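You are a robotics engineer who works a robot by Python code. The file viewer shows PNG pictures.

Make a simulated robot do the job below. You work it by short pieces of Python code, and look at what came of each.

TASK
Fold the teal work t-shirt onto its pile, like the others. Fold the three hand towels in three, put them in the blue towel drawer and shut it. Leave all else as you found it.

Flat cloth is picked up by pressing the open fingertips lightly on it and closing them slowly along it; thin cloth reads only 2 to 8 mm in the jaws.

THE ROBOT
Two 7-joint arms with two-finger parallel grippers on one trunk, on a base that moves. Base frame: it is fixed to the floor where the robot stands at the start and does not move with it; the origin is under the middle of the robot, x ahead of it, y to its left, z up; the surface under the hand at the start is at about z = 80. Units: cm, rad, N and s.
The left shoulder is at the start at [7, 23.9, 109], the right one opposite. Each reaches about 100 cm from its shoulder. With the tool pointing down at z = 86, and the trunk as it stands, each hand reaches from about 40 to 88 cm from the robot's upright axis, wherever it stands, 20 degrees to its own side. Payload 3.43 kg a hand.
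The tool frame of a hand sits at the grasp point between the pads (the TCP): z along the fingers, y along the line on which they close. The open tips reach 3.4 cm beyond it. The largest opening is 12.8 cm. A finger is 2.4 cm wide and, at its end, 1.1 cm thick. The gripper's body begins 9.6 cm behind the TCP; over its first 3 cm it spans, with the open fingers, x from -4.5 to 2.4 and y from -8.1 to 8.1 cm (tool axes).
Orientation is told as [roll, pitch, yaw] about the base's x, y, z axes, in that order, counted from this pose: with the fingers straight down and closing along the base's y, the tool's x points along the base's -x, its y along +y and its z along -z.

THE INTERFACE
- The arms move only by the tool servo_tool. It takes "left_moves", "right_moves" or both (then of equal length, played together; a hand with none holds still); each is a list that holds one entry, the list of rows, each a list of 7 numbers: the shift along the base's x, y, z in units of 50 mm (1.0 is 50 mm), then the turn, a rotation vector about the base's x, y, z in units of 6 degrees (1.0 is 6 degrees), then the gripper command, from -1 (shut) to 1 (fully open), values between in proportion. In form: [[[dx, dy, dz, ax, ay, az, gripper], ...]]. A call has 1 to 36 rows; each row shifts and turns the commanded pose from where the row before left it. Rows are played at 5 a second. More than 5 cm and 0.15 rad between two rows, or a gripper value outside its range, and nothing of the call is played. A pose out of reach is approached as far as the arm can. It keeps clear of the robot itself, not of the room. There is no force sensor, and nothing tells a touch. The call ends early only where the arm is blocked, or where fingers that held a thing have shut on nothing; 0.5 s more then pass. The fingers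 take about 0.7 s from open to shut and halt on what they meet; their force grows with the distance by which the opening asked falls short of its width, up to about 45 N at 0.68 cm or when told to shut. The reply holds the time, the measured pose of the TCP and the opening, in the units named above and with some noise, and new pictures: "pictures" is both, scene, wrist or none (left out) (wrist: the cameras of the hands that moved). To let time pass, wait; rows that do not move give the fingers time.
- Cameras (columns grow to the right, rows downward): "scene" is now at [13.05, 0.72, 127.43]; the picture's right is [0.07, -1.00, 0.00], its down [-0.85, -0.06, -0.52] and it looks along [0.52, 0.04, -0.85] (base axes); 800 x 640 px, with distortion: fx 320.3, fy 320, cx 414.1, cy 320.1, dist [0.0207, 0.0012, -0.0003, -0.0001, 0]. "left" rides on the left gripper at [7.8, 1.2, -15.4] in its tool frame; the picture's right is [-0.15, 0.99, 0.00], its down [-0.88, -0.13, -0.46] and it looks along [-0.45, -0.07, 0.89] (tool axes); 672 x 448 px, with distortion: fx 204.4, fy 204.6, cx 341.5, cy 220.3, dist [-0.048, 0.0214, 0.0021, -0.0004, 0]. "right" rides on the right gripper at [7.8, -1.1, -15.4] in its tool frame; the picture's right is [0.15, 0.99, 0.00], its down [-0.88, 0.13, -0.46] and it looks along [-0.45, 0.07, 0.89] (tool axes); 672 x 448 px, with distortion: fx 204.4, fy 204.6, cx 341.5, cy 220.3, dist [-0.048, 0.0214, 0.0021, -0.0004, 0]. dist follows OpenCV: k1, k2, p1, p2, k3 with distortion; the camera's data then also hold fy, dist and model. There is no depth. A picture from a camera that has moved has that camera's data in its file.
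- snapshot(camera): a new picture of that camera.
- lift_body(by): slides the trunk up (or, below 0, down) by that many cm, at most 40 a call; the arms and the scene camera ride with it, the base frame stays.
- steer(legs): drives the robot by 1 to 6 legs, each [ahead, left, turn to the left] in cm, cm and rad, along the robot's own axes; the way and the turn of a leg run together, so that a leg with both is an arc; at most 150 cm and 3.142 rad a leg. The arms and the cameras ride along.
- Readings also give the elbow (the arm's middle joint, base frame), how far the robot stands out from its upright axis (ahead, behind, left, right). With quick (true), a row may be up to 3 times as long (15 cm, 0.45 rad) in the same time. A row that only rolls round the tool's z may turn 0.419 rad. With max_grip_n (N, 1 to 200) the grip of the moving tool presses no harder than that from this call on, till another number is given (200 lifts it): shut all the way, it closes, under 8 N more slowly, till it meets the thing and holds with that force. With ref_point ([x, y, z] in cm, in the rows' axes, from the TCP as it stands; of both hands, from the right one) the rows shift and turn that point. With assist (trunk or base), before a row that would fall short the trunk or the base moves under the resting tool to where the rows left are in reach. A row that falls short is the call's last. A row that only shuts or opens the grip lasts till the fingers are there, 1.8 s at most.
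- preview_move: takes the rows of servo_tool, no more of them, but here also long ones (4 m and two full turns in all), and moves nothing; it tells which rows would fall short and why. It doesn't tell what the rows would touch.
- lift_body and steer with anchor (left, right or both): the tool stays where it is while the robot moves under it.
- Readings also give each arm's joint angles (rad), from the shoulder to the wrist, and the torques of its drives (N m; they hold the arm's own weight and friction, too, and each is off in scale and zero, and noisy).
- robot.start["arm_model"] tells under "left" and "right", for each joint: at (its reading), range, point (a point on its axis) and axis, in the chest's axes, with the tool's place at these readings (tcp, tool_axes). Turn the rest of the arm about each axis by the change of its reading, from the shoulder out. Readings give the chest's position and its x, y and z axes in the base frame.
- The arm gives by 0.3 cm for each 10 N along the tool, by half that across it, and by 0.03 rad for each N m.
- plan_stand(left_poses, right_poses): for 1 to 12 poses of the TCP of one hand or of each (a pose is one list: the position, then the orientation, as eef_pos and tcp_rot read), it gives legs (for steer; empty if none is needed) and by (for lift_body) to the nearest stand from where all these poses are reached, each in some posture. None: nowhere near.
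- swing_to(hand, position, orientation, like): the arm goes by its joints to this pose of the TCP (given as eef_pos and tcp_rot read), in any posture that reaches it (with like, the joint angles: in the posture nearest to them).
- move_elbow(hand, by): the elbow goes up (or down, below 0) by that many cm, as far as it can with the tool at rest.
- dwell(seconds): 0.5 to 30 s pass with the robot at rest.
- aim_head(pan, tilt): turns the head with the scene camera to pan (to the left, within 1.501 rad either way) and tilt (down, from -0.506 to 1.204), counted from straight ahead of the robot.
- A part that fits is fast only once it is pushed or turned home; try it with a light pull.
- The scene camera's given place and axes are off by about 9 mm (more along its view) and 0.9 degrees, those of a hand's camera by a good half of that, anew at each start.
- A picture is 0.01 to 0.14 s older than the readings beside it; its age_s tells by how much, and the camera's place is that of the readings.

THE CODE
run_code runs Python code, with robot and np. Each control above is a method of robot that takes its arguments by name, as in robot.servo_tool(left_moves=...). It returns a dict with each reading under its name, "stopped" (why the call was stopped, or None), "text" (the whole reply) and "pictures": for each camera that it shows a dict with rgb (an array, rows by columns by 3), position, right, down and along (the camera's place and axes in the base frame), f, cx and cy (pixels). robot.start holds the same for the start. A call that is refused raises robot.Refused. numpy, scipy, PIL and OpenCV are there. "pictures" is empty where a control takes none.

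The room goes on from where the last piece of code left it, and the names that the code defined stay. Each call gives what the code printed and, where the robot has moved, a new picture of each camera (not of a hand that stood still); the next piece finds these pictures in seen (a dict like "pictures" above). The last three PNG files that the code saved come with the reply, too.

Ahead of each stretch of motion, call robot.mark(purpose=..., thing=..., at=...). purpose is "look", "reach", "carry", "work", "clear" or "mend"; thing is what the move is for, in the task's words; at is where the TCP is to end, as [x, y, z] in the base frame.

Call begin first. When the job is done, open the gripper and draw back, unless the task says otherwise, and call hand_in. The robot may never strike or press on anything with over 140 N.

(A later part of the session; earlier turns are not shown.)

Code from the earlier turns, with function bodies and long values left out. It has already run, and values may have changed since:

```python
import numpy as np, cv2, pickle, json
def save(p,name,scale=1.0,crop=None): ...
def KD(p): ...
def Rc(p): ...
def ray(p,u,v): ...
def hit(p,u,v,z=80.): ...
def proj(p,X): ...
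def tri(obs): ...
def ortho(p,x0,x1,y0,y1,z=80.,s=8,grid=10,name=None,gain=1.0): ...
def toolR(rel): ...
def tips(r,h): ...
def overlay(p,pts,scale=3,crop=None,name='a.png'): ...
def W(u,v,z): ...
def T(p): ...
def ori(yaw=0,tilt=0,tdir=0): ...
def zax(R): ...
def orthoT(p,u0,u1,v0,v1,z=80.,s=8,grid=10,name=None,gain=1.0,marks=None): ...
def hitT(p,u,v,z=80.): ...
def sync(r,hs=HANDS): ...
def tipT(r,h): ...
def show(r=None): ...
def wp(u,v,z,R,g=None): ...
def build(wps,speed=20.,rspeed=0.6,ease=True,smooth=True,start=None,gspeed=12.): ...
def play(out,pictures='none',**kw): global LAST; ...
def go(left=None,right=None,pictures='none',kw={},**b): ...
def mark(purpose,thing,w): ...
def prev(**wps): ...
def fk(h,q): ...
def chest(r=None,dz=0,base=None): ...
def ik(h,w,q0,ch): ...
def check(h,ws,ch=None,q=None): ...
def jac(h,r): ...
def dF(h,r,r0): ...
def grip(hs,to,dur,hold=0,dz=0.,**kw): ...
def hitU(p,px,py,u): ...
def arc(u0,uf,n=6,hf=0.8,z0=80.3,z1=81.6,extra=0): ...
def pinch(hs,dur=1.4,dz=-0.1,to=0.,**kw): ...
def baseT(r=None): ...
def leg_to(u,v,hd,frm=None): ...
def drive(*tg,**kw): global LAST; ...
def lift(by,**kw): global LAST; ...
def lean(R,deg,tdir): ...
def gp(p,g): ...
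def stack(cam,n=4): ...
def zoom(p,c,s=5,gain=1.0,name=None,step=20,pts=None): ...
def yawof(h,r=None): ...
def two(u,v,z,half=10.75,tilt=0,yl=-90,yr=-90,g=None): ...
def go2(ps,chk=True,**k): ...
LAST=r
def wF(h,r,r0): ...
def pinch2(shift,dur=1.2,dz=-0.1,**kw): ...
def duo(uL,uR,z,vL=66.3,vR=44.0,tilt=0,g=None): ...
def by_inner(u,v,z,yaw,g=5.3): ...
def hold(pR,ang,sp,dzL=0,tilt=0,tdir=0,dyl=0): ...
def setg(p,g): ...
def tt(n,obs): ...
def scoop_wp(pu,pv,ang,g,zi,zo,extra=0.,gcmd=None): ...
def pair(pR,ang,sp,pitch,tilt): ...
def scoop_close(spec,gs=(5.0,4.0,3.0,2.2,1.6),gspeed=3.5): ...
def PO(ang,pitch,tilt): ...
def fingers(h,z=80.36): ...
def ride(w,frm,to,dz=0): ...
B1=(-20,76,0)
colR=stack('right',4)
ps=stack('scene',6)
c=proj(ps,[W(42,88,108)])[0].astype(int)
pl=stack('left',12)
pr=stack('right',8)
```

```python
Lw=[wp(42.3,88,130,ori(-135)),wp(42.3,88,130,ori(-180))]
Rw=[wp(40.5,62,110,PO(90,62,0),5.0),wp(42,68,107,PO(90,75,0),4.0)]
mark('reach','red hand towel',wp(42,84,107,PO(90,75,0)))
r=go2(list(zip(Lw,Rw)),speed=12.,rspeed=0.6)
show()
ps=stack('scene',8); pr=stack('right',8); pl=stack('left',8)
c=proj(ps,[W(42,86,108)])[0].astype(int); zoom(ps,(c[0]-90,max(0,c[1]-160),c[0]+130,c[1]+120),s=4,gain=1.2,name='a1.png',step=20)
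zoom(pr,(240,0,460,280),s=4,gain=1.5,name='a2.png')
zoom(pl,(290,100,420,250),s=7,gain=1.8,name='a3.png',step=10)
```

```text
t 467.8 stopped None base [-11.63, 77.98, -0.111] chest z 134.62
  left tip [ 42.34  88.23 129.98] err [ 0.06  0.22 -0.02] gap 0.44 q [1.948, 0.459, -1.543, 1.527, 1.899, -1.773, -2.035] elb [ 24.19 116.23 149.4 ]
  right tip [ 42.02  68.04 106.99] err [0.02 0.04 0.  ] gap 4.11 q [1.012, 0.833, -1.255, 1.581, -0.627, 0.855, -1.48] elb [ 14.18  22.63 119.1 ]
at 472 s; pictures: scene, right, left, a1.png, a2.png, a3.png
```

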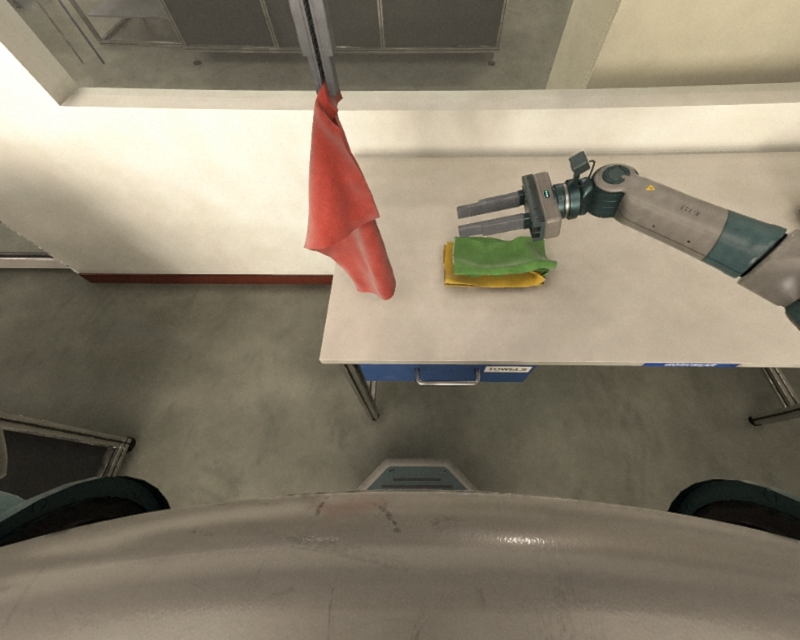

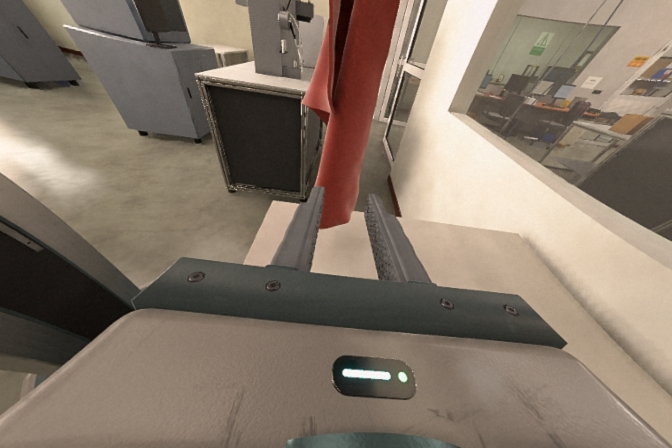

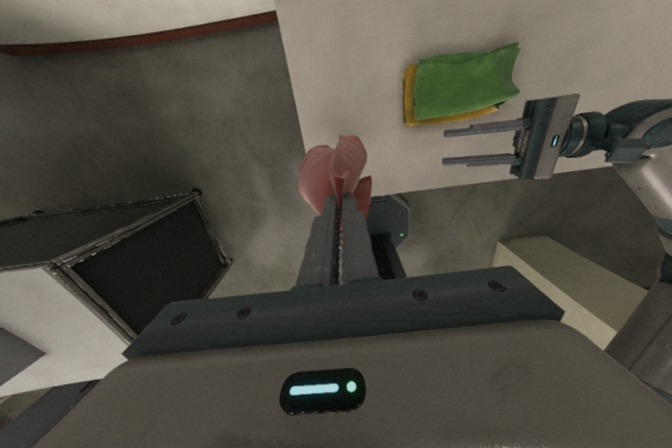

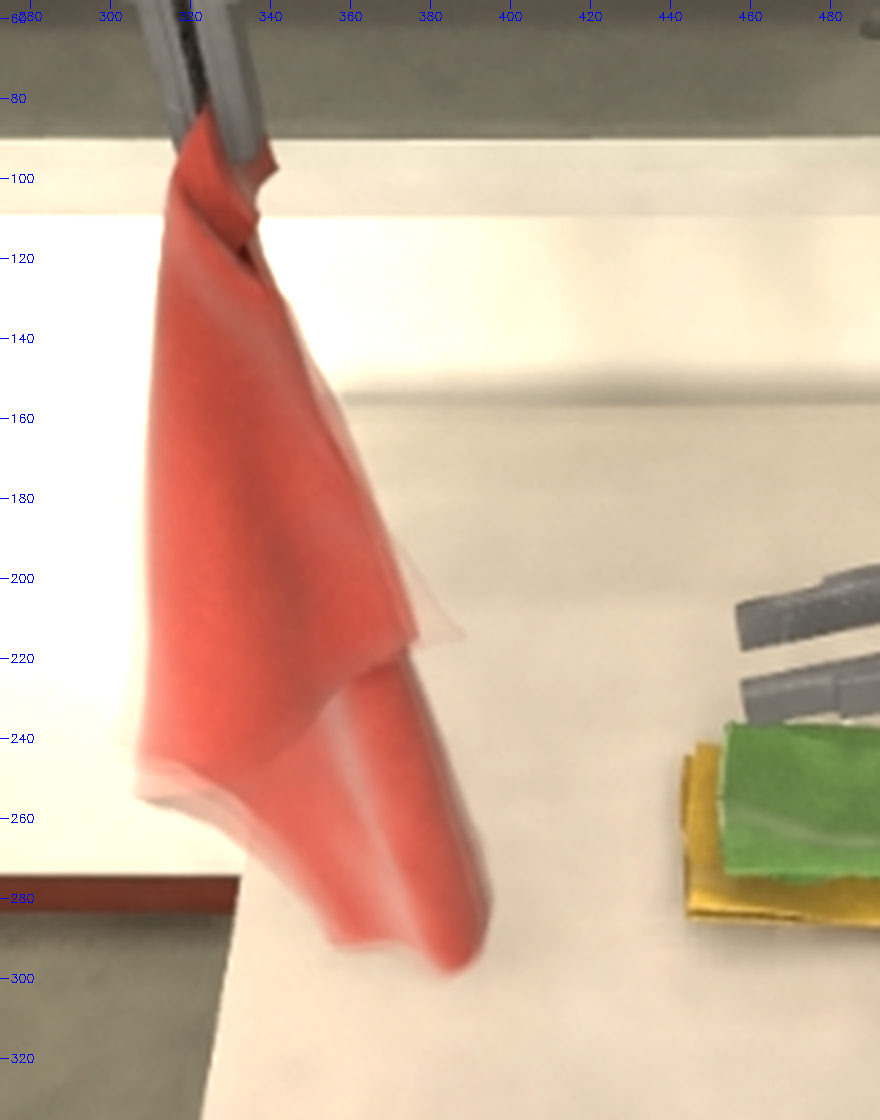

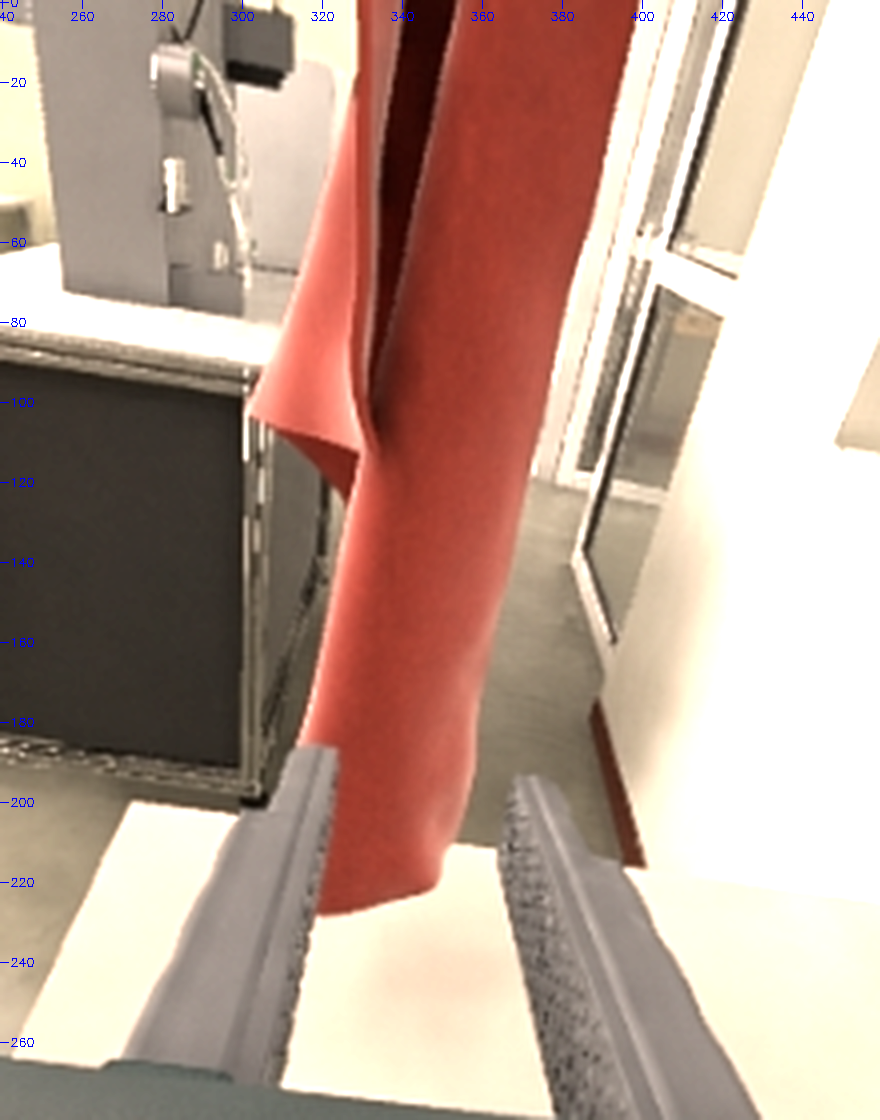

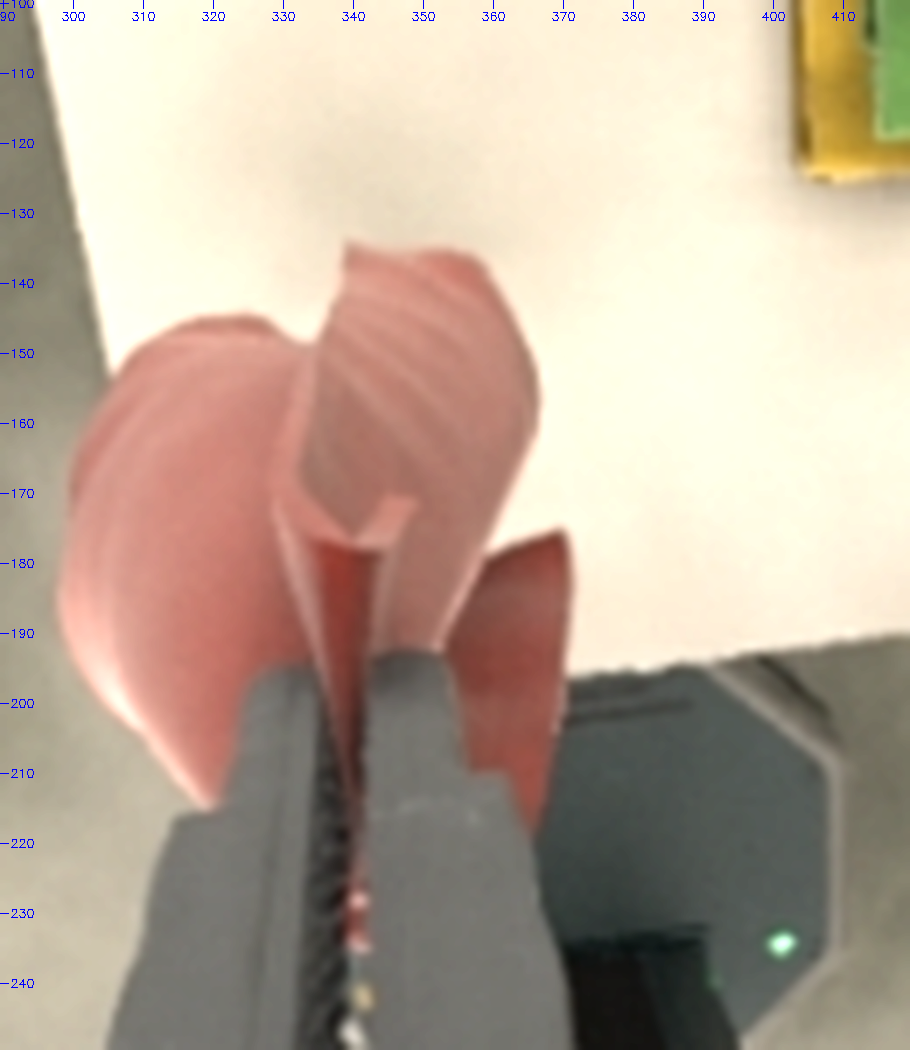

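```python
ps=stack('scene',8); pr=stack('right',8); pl=stack('left',6)
zoom(ps,(295,150,405,305),s=7,gain=1.3,name='a1.png',step=10)
zoom(pr,(295,0,400,150),s=7,gain=1.7,name='a2.png',step=10)
zoom(pl,(290,120,400,230),s=8,gain=1.8,name='a3.png',step=10)
tt('K2',[(ps,377,215),(pr,333,108),(pl,370,175)])
```

```text
K2 [ 39.57  83.22 111.36] [0.6, 0.53, 0.17]
at 472 s; pictures: a1.png, a2.png, a3.png
```

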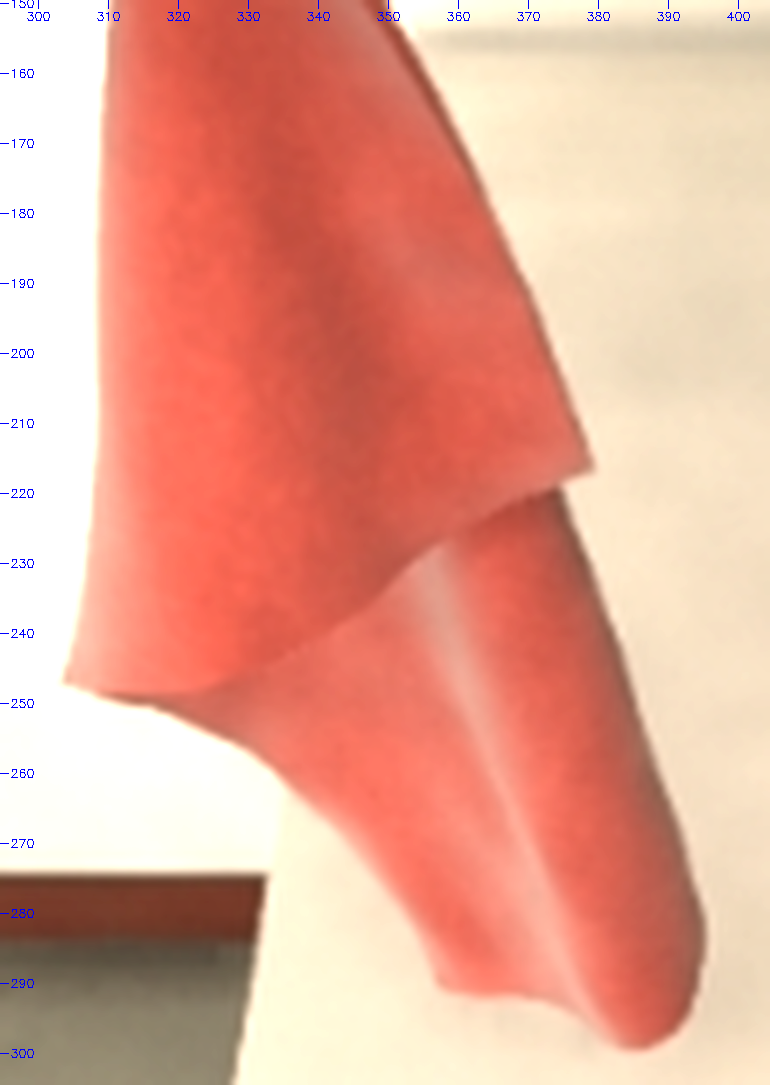

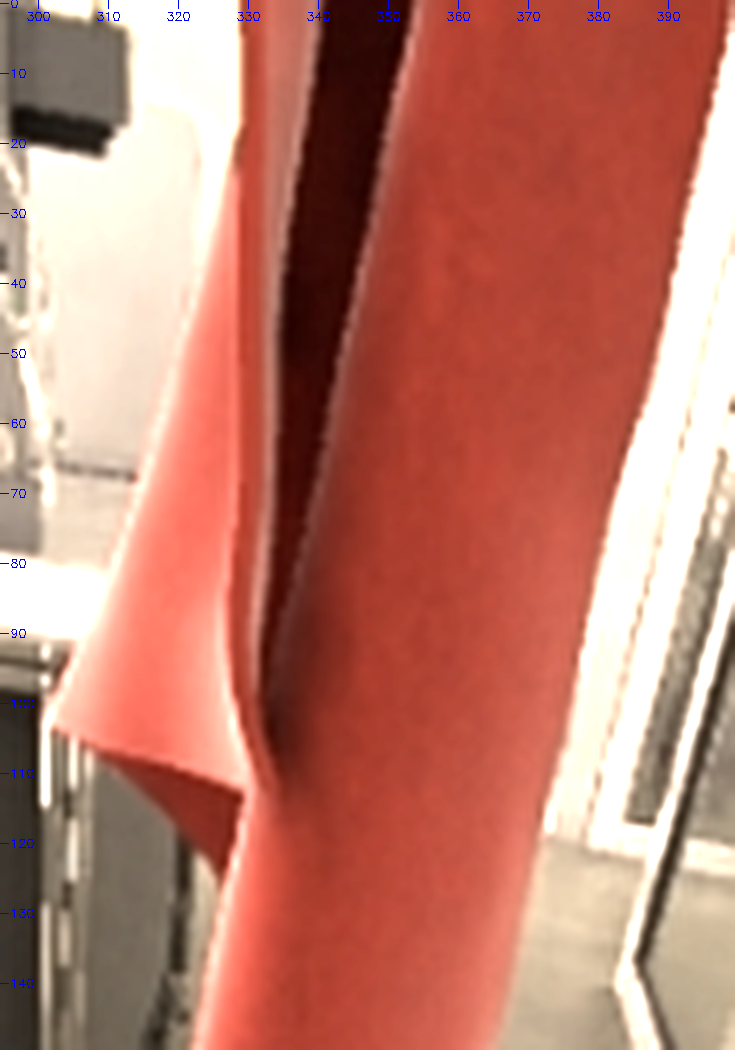

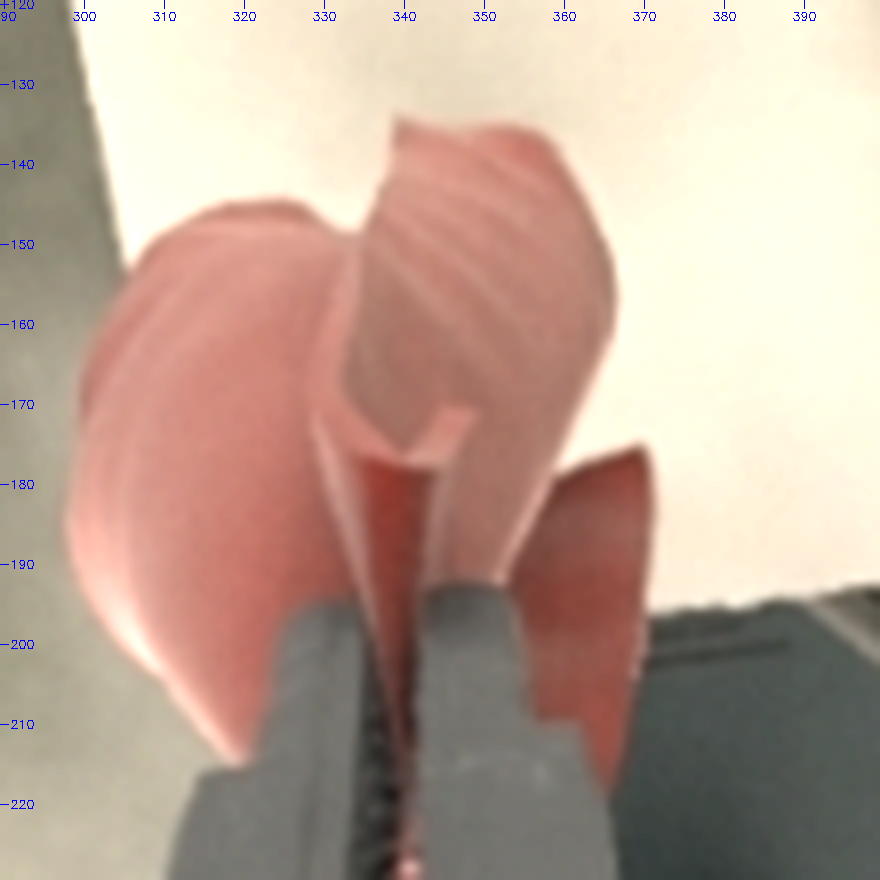

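```python
def hitV(p,px,py,v):
    o,d=ray(p,px,py); o=T(o); d=T(d); return o+d*(v-o[1])/d[1]
tt('K2',[(ps,379.3,216.7),(pr,334,112),(pl,370,175)])
tt('K2 hands',[(pr,334,112),(pl,370,175)])
for q in [(334,112),(329,90),(330.5,70),(331,50),(331,20)]: print('edge',q,hitV(pr,*q,83.0))
for q in [(334,95),(340,70),(344,50),(350,20)]: print('lobe edge',q,hitV(pr,*q,85.5))
for z in (111,113,115): print(z,hitT(pl,371,183,z),hitT(pl,359,179,z))
Og=PO(90,73,0)
ws=[wp(39.6,75,114.5,Og,3.2),wp(38.7,80.6,114.2,Og,3.0)]
q=prev(right=ws); assert 'every row' in q['text']
mark('reach','red hand towel',wp(38,86,112.6,Og))
r=go(right=ws,speed=[14.,7.])
show()
ps=stack('scene',6); pr=stack('right',8); pl=stack('left',6)
zoom(ps,(330,170,440,260),s=9,gain=1.3,name='a1.png',step=10)
zoom(pr,(280,60,420,260),s=5,gain=1.7,name='a2.png',step=10)
zoom(pl,(330,140,440,230),s=9,gain=1.8,name='a3.png',step=10)
```

```text
K2 [ 39.62  83.01 110.93] [0.69, 0.61, 0.29]
K2 hands [ 39.85  83.34 111.37] [0.15, 0.15]
edge (334, 112) [ 40.01  83.   111.41]
edge (329, 90) [ 39.05  83.   114.01]
edge (330.5, 70) [ 39.02  83.   116.23]
edge (331, 50) [ 38.87  83.   118.2 ]
edge (331, 20) [ 38.61  83.   120.78]
lobe edge (334, 95) [ 39.67  85.5  113.06]
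lobe edge (340, 70) [ 40.13  85.5  116.16]
lobe edge (344, 50) [ 40.36  85.5  118.35]
lobe edge (350, 20) [ 40.67  85.5  121.21]
111 [ 38.03  83.25 111.  ] [ 39.13  85.43 111.  ]
113 [ 38.66  83.45 113.  ] [ 39.7   85.52 113.  ]
115 [ 39.3   83.66 115.  ] [ 40.28  85.61 115.  ]
every row is in reach
t 474.8 stopped None base [-11.63, 77.98, -0.111] chest z 134.63
  left tip [ 42.31  88.27 129.99] err [ 0.03  0.27 -0.01] gap 0.44 q [1.948, 0.459, -1.543, 1.529, 1.899, -1.773, -2.033] elb [ 24.19 116.23 149.4 ]
  right tip [ 38.73  80.7  114.2 ] err [ 0.03  0.09 -0.01] gap 3.12 q [1.255, 0.721, -1.461, 1.826, -0.789, 0.525, -1.117] elb [ 19.9   26.46 124.4 ]
at 475 s; pictures: scene, right, a1.png, a2.png, a3.png
```

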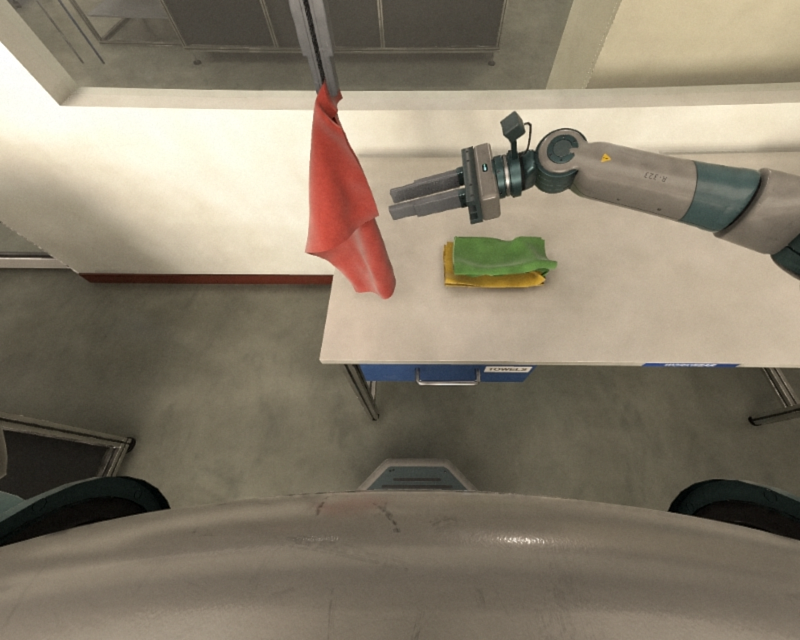

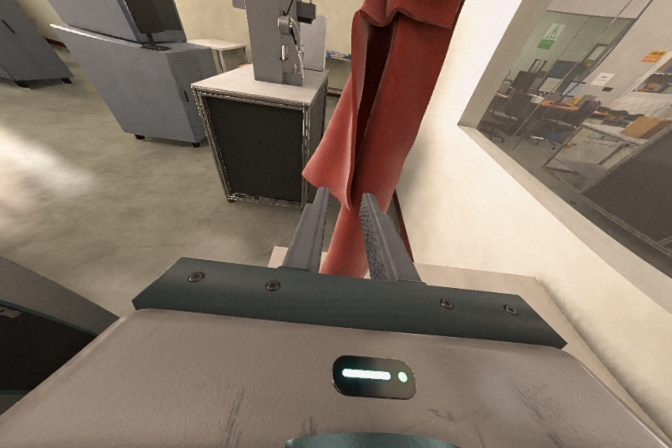

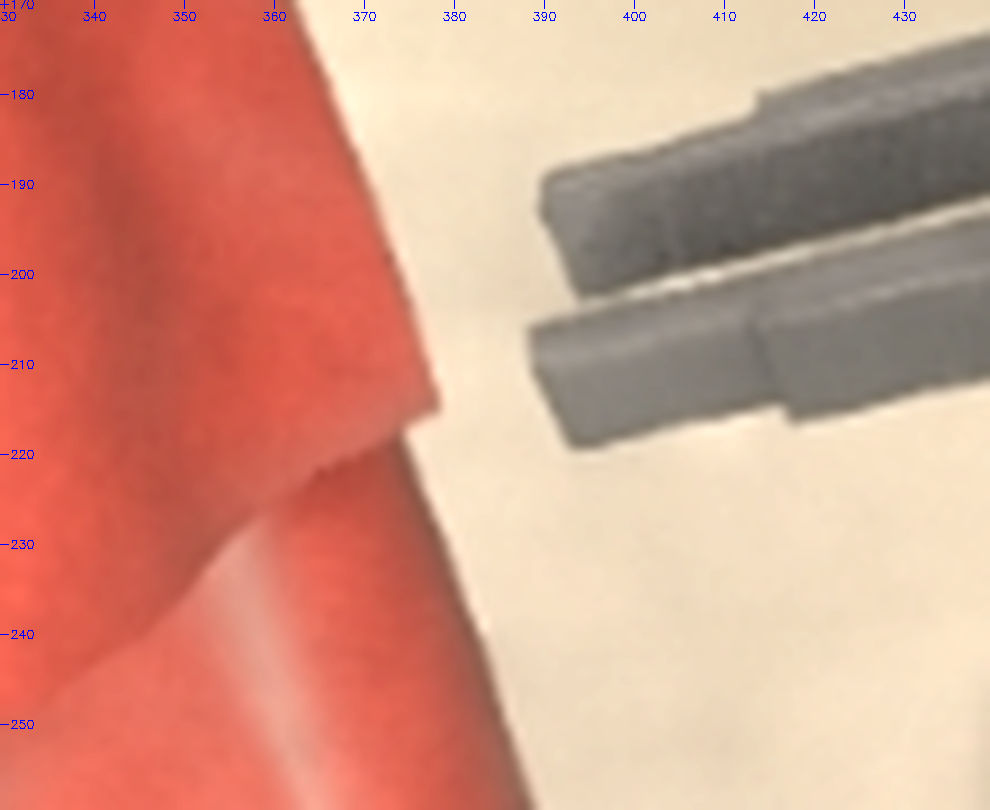

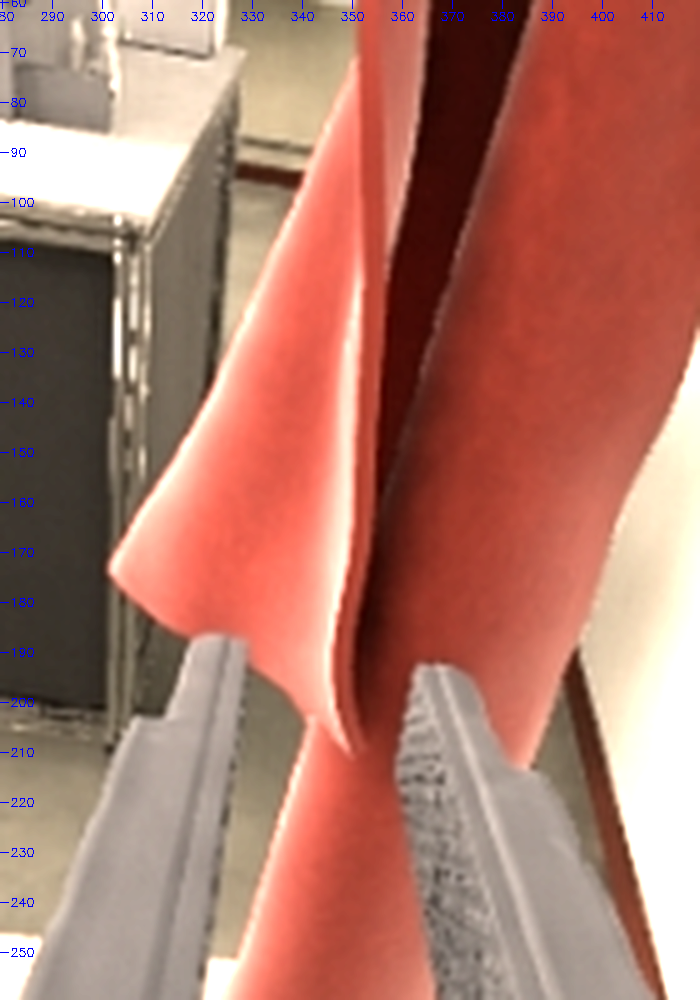

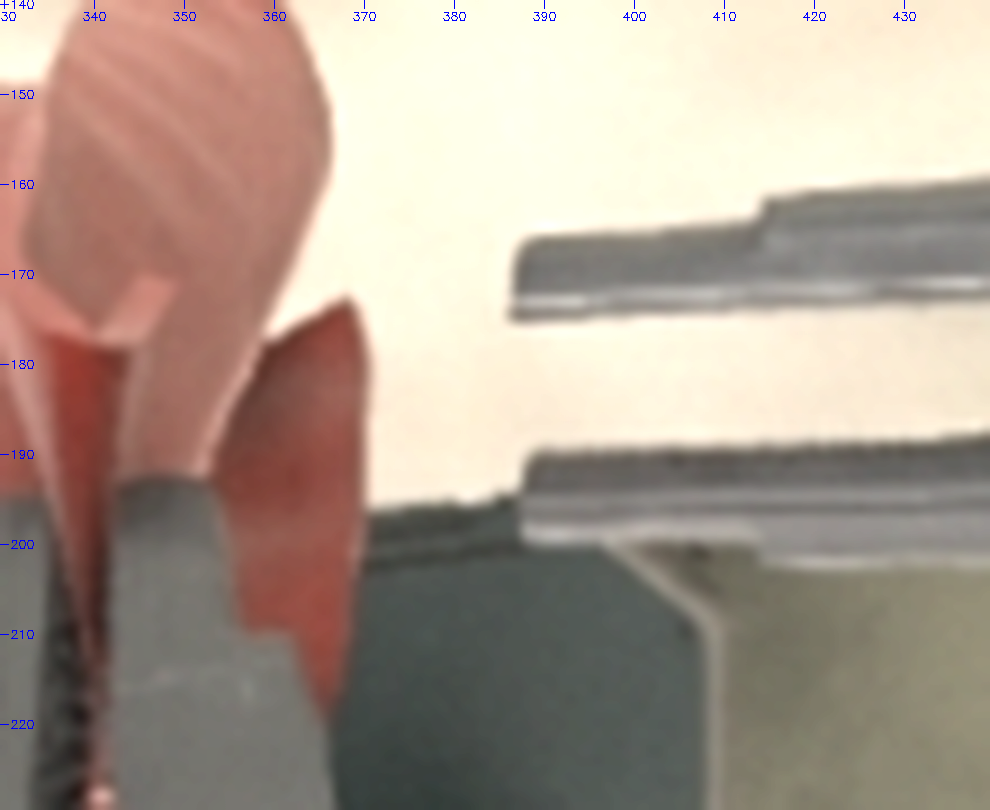

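```python
ws=[wp(38.7,84.9,113.6,Og,3.0),wp(37.4,85.7,113.4,Og,3.0),wp(37.0,87.4,112.9,Og,3.0)]
r=go(right=ws,speed=5.)
show()
ps=stack('scene',4); pr=stack('right',4); pl=stack('left',4)
zoom(ps,(310,170,420,260),s=9,gain=1.3,name='a1.png',step=10)
zoom(pr,(280,100,420,300),s=5,gain=1.7,name='a2.png',step=10)
zoom(pl,(310,140,420,230),s=9,gain=1.8,name='a3.png',step=10)
```

```text
t 477.2 stopped None base [-11.63, 77.98, -0.111] chest z 134.63
  left tip [ 42.31  88.33 129.95] err [ 0.04  0.32 -0.05] gap 0.44 q [1.948, 0.461, -1.543, 1.529, 1.899, -1.773, -2.033] elb [ 24.19 116.23 149.4 ]
  right tip [ 37.05  87.49 112.91] err [ 0.05  0.08 -0.  ] gap 3.12 q [1.297, 0.6, -1.567, 1.845, -0.887, 0.368, -1.004] elb [ 23.06  30.82 124.6 ]
at 483 s; pictures: scene, right, a1.png, a2.png, a3.png
```

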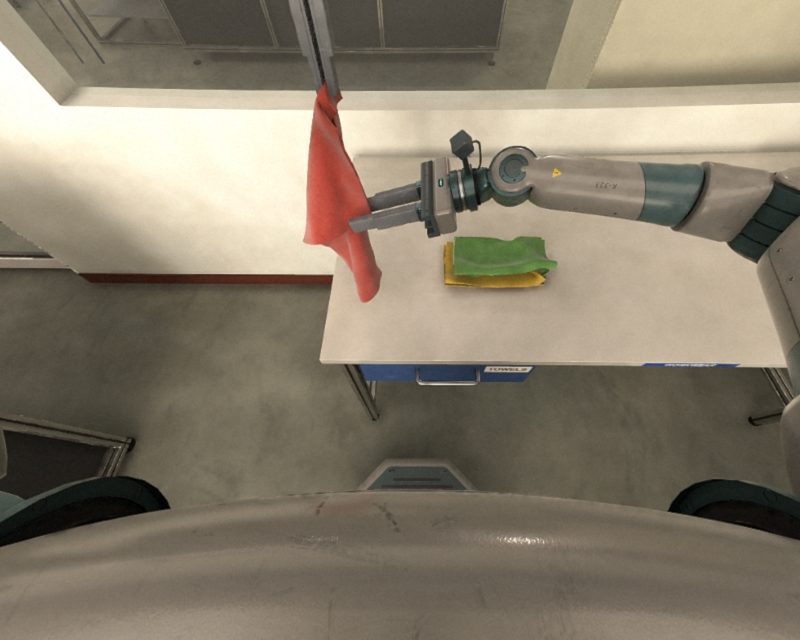

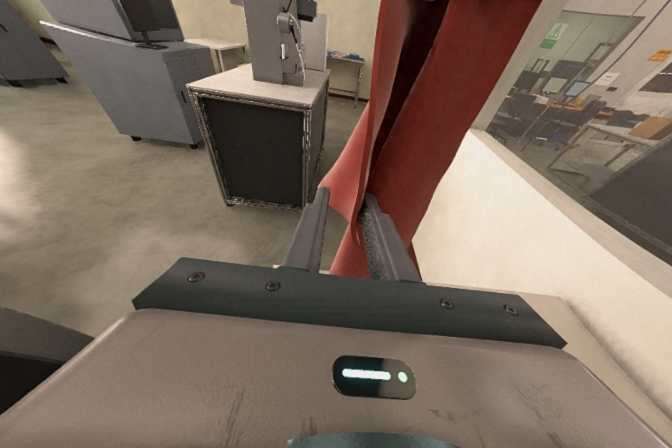

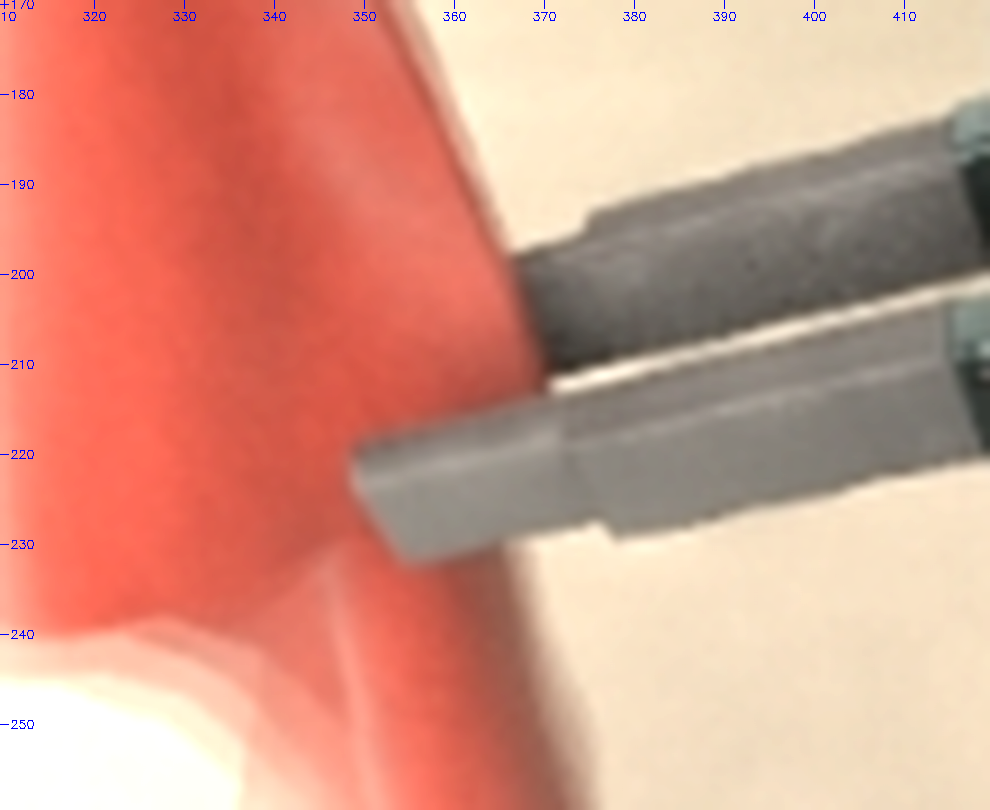

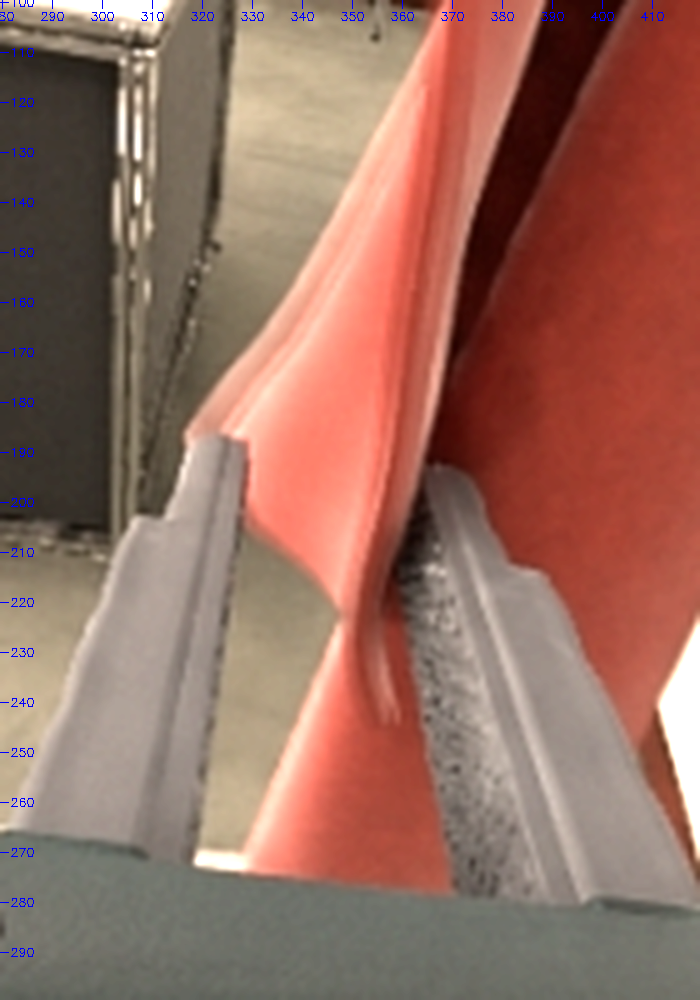

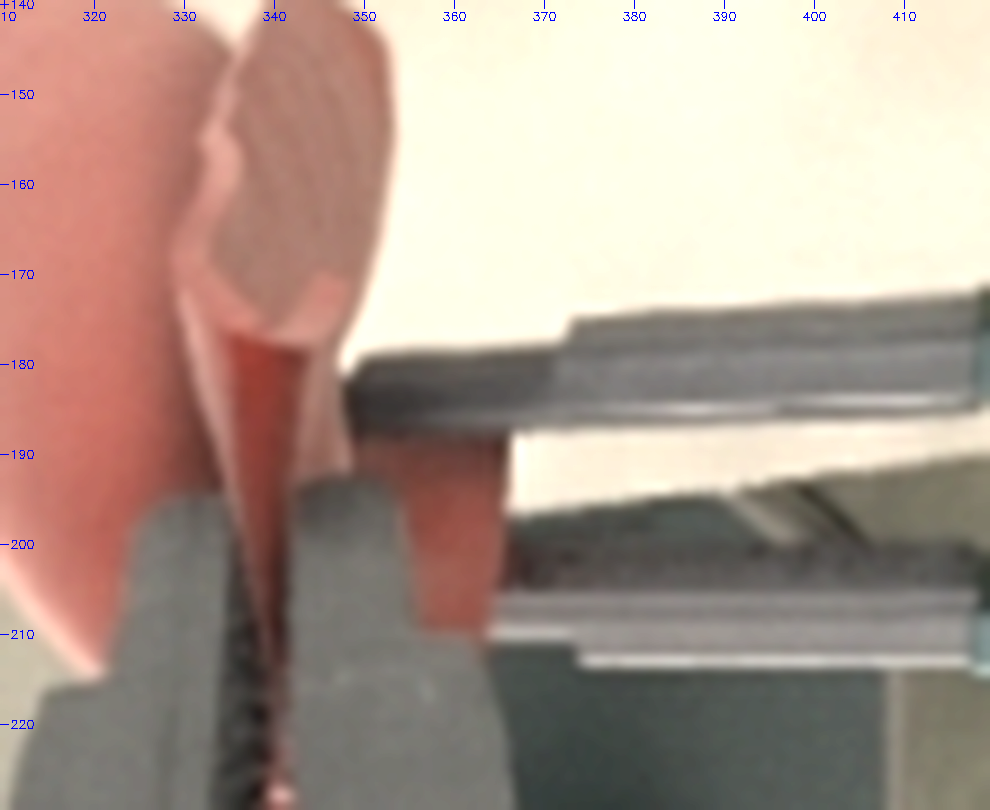

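```python
r=go(right=[wp(38.1,87.4,112.9,Og,0.)],gspeed=5.); r=grip(['right'],0.,0.2)
print('gap',r['right_finger_gap'])
assert r['right_finger_gap']>0.03
def red2(u,z,vc=76.1,sp=22.0,dz=2.5,du=0.,tl=0,tr=0): return wp(u,vc+sp/2,z,ori(-90,tl)), wp(u+du,vc-sp/2,z+dz,ori(-90,tr))
ps_=[(wp(40,88,127.5,ori(-160)),wp(36.5,80,114.5,PO(90,60,0))),(wp(34,87.6,124.5,ori(-125)),wp(32.5,71.5,119.5,PO(90,32,0))),red2(28,122.3)]
mark('work','red hand towel',ps_[-1][1])
r=go2(ps_,speed=14.,rspeed=0.55)
show()
robot.snapshot(camera='scene')
ps=stack('scene',3); pr=stack('right',3); pl=stack('left',3)
zoom(ps,(290,120,540,400),s=4,gain=1.2,name='a1.png')
zoom(pr,(250,0,450,280),s=4,gain=1.5,name='a2.png')
orthoT(ps,15,70,30,110,z=80.,s=12,grid=5,name='a3.png')
```

```text
gap 0.37
t 489.3 stopped None base [-11.63, 77.98, -0.111] chest z 134.58
  left tip [ 27.97  87.24 122.34] err [-0.01  0.18  0.04] gap 0.44 q [2.054, 0.571, -1.731, 2.089, 1.974, -1.457, -0.108] elb [ 20.9 120.6 151.7]
  right tip [ 28.01  65.46 124.77] err [ 0.04  0.35 -0.03] gap 0.37 q [2.334, 0.494, -2.028, 2.058, -0.991, 1.257, -0.257] elb [ 16.42  34.54 160.6 ]
at 494 s; pictures: scene, right, left, a1.png, a2.png, a3.png
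```

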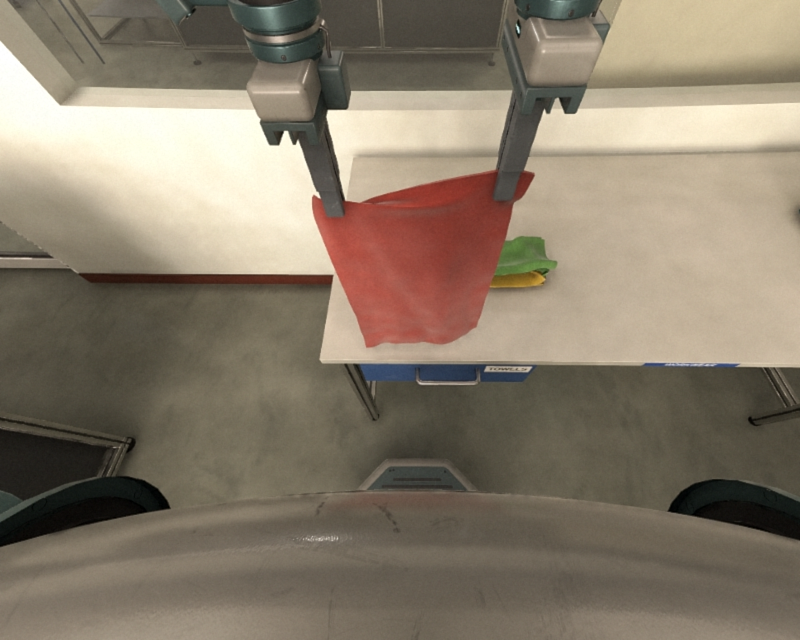

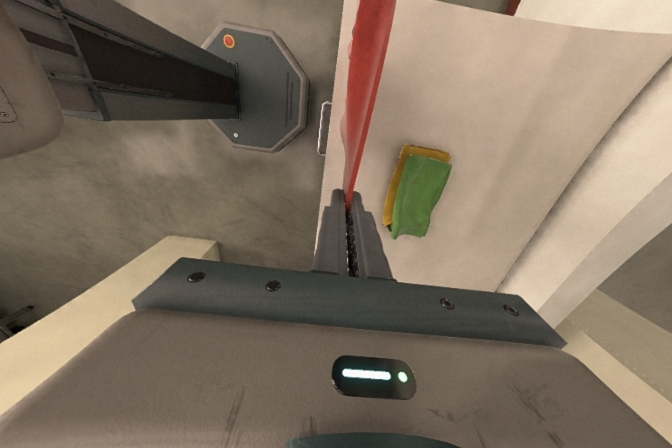

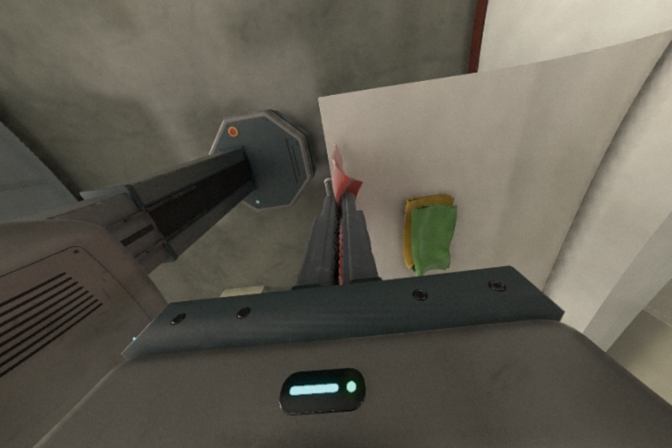

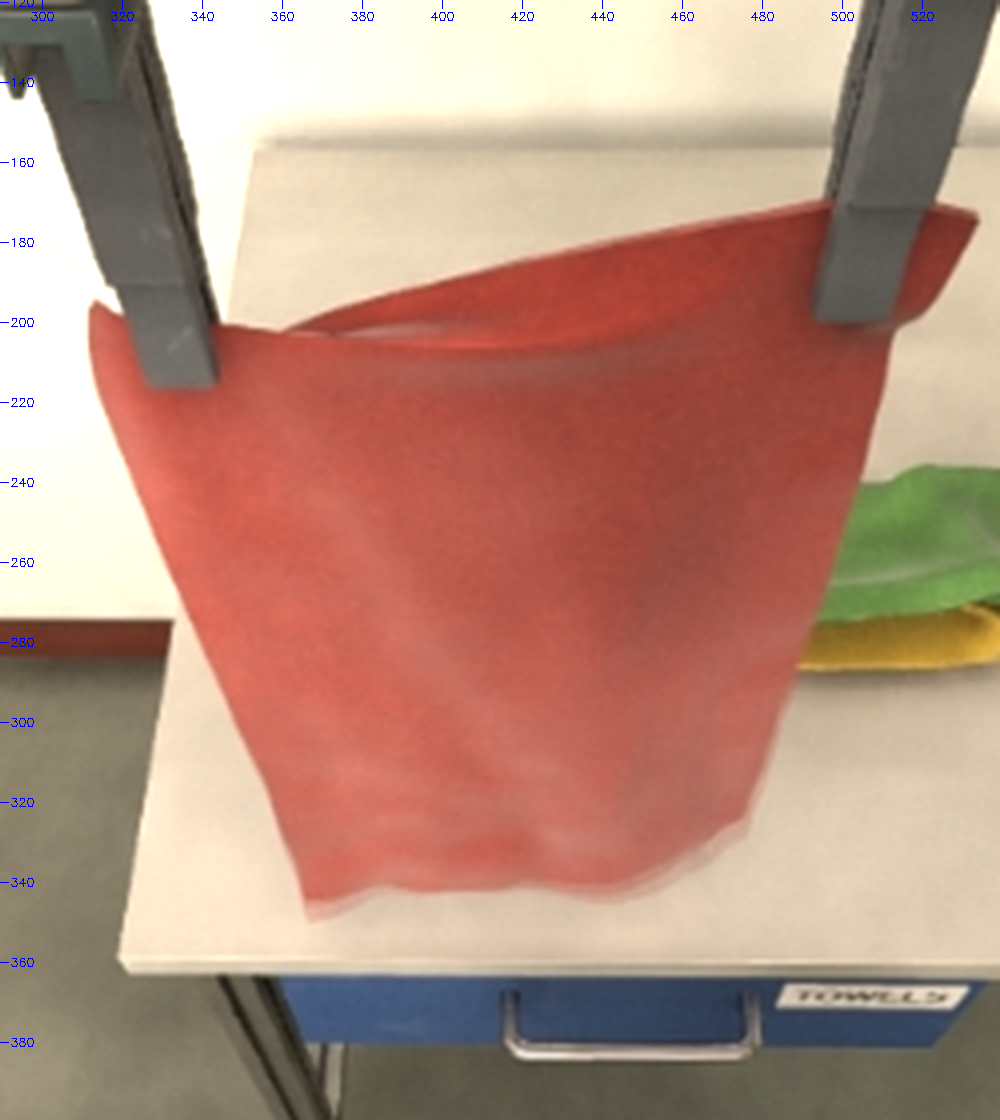

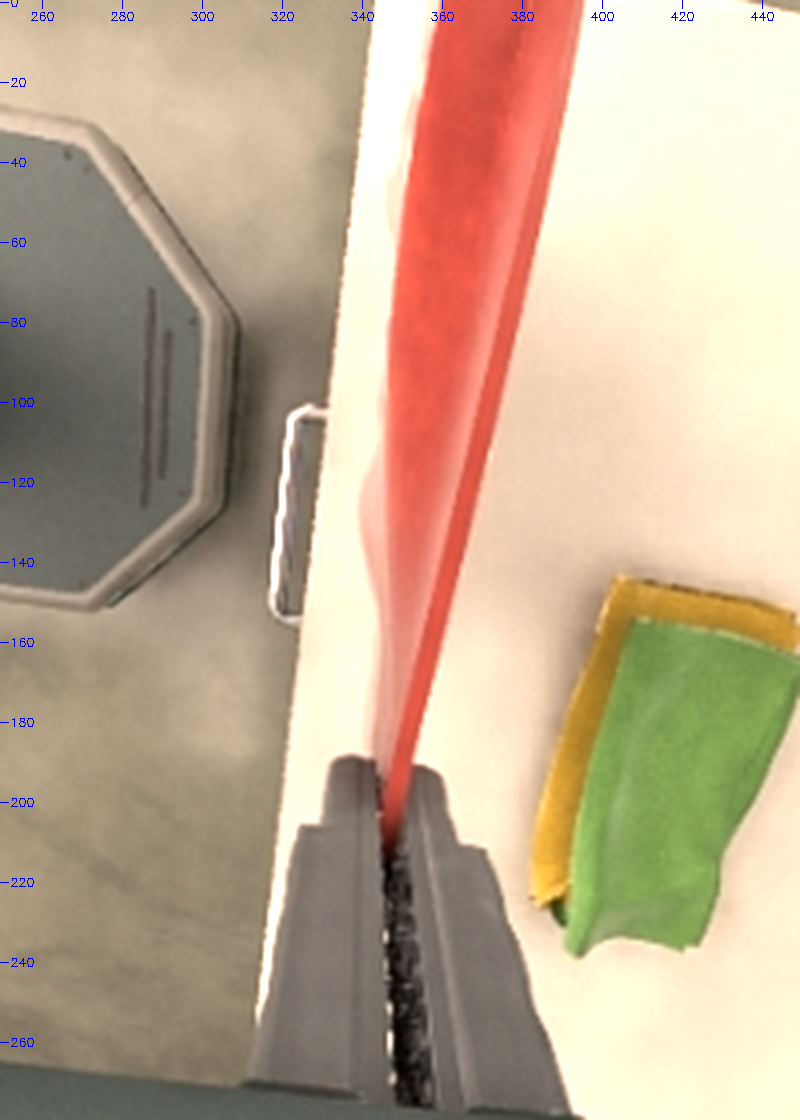

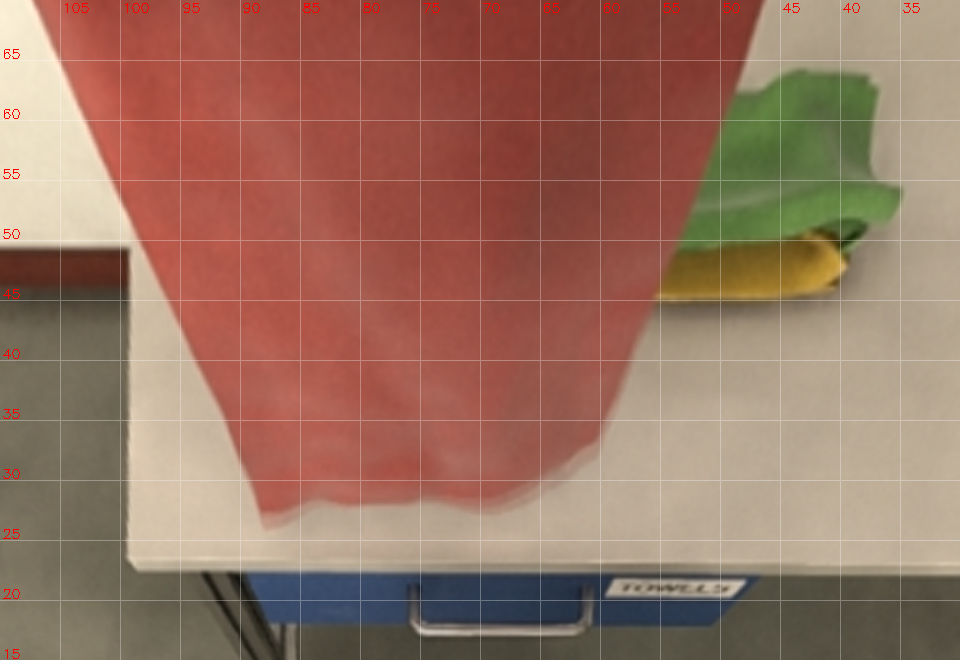

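```python
ps=stack('scene',6); pr=stack('right',6); pl=stack('left',6)
zoom(ps,(345,290,495,365),s=7,gain=1.2,name='a1.png',step=10)
zoom(pl,(315,130,375,215),s=10,gain=1.8,name='a2.png',step=10)
zoom(pr,(325,0,400,215),s=5,gain=1.4,name='a3.png',step=10)
for q in [(366,346),(385,342),(420,341),(445,342),(476,324),(313,196),(534,173)]: print(q,hitU(ps,*q,28.0))
```

```text
(366, 346) [28.   88.59 77.82]
(385, 342) [28.   83.52 80.19]
(420, 341) [28.   74.75 80.77]
(445, 342) [28.   68.47 80.21]
(476, 324) [28.   62.27 89.56]
(313, 196) [ 28.    89.45 124.19]
(534, 173) [ 28.    61.65 127.54]
at 494 s; pictures: a1.png, a2.png, a3.png
```

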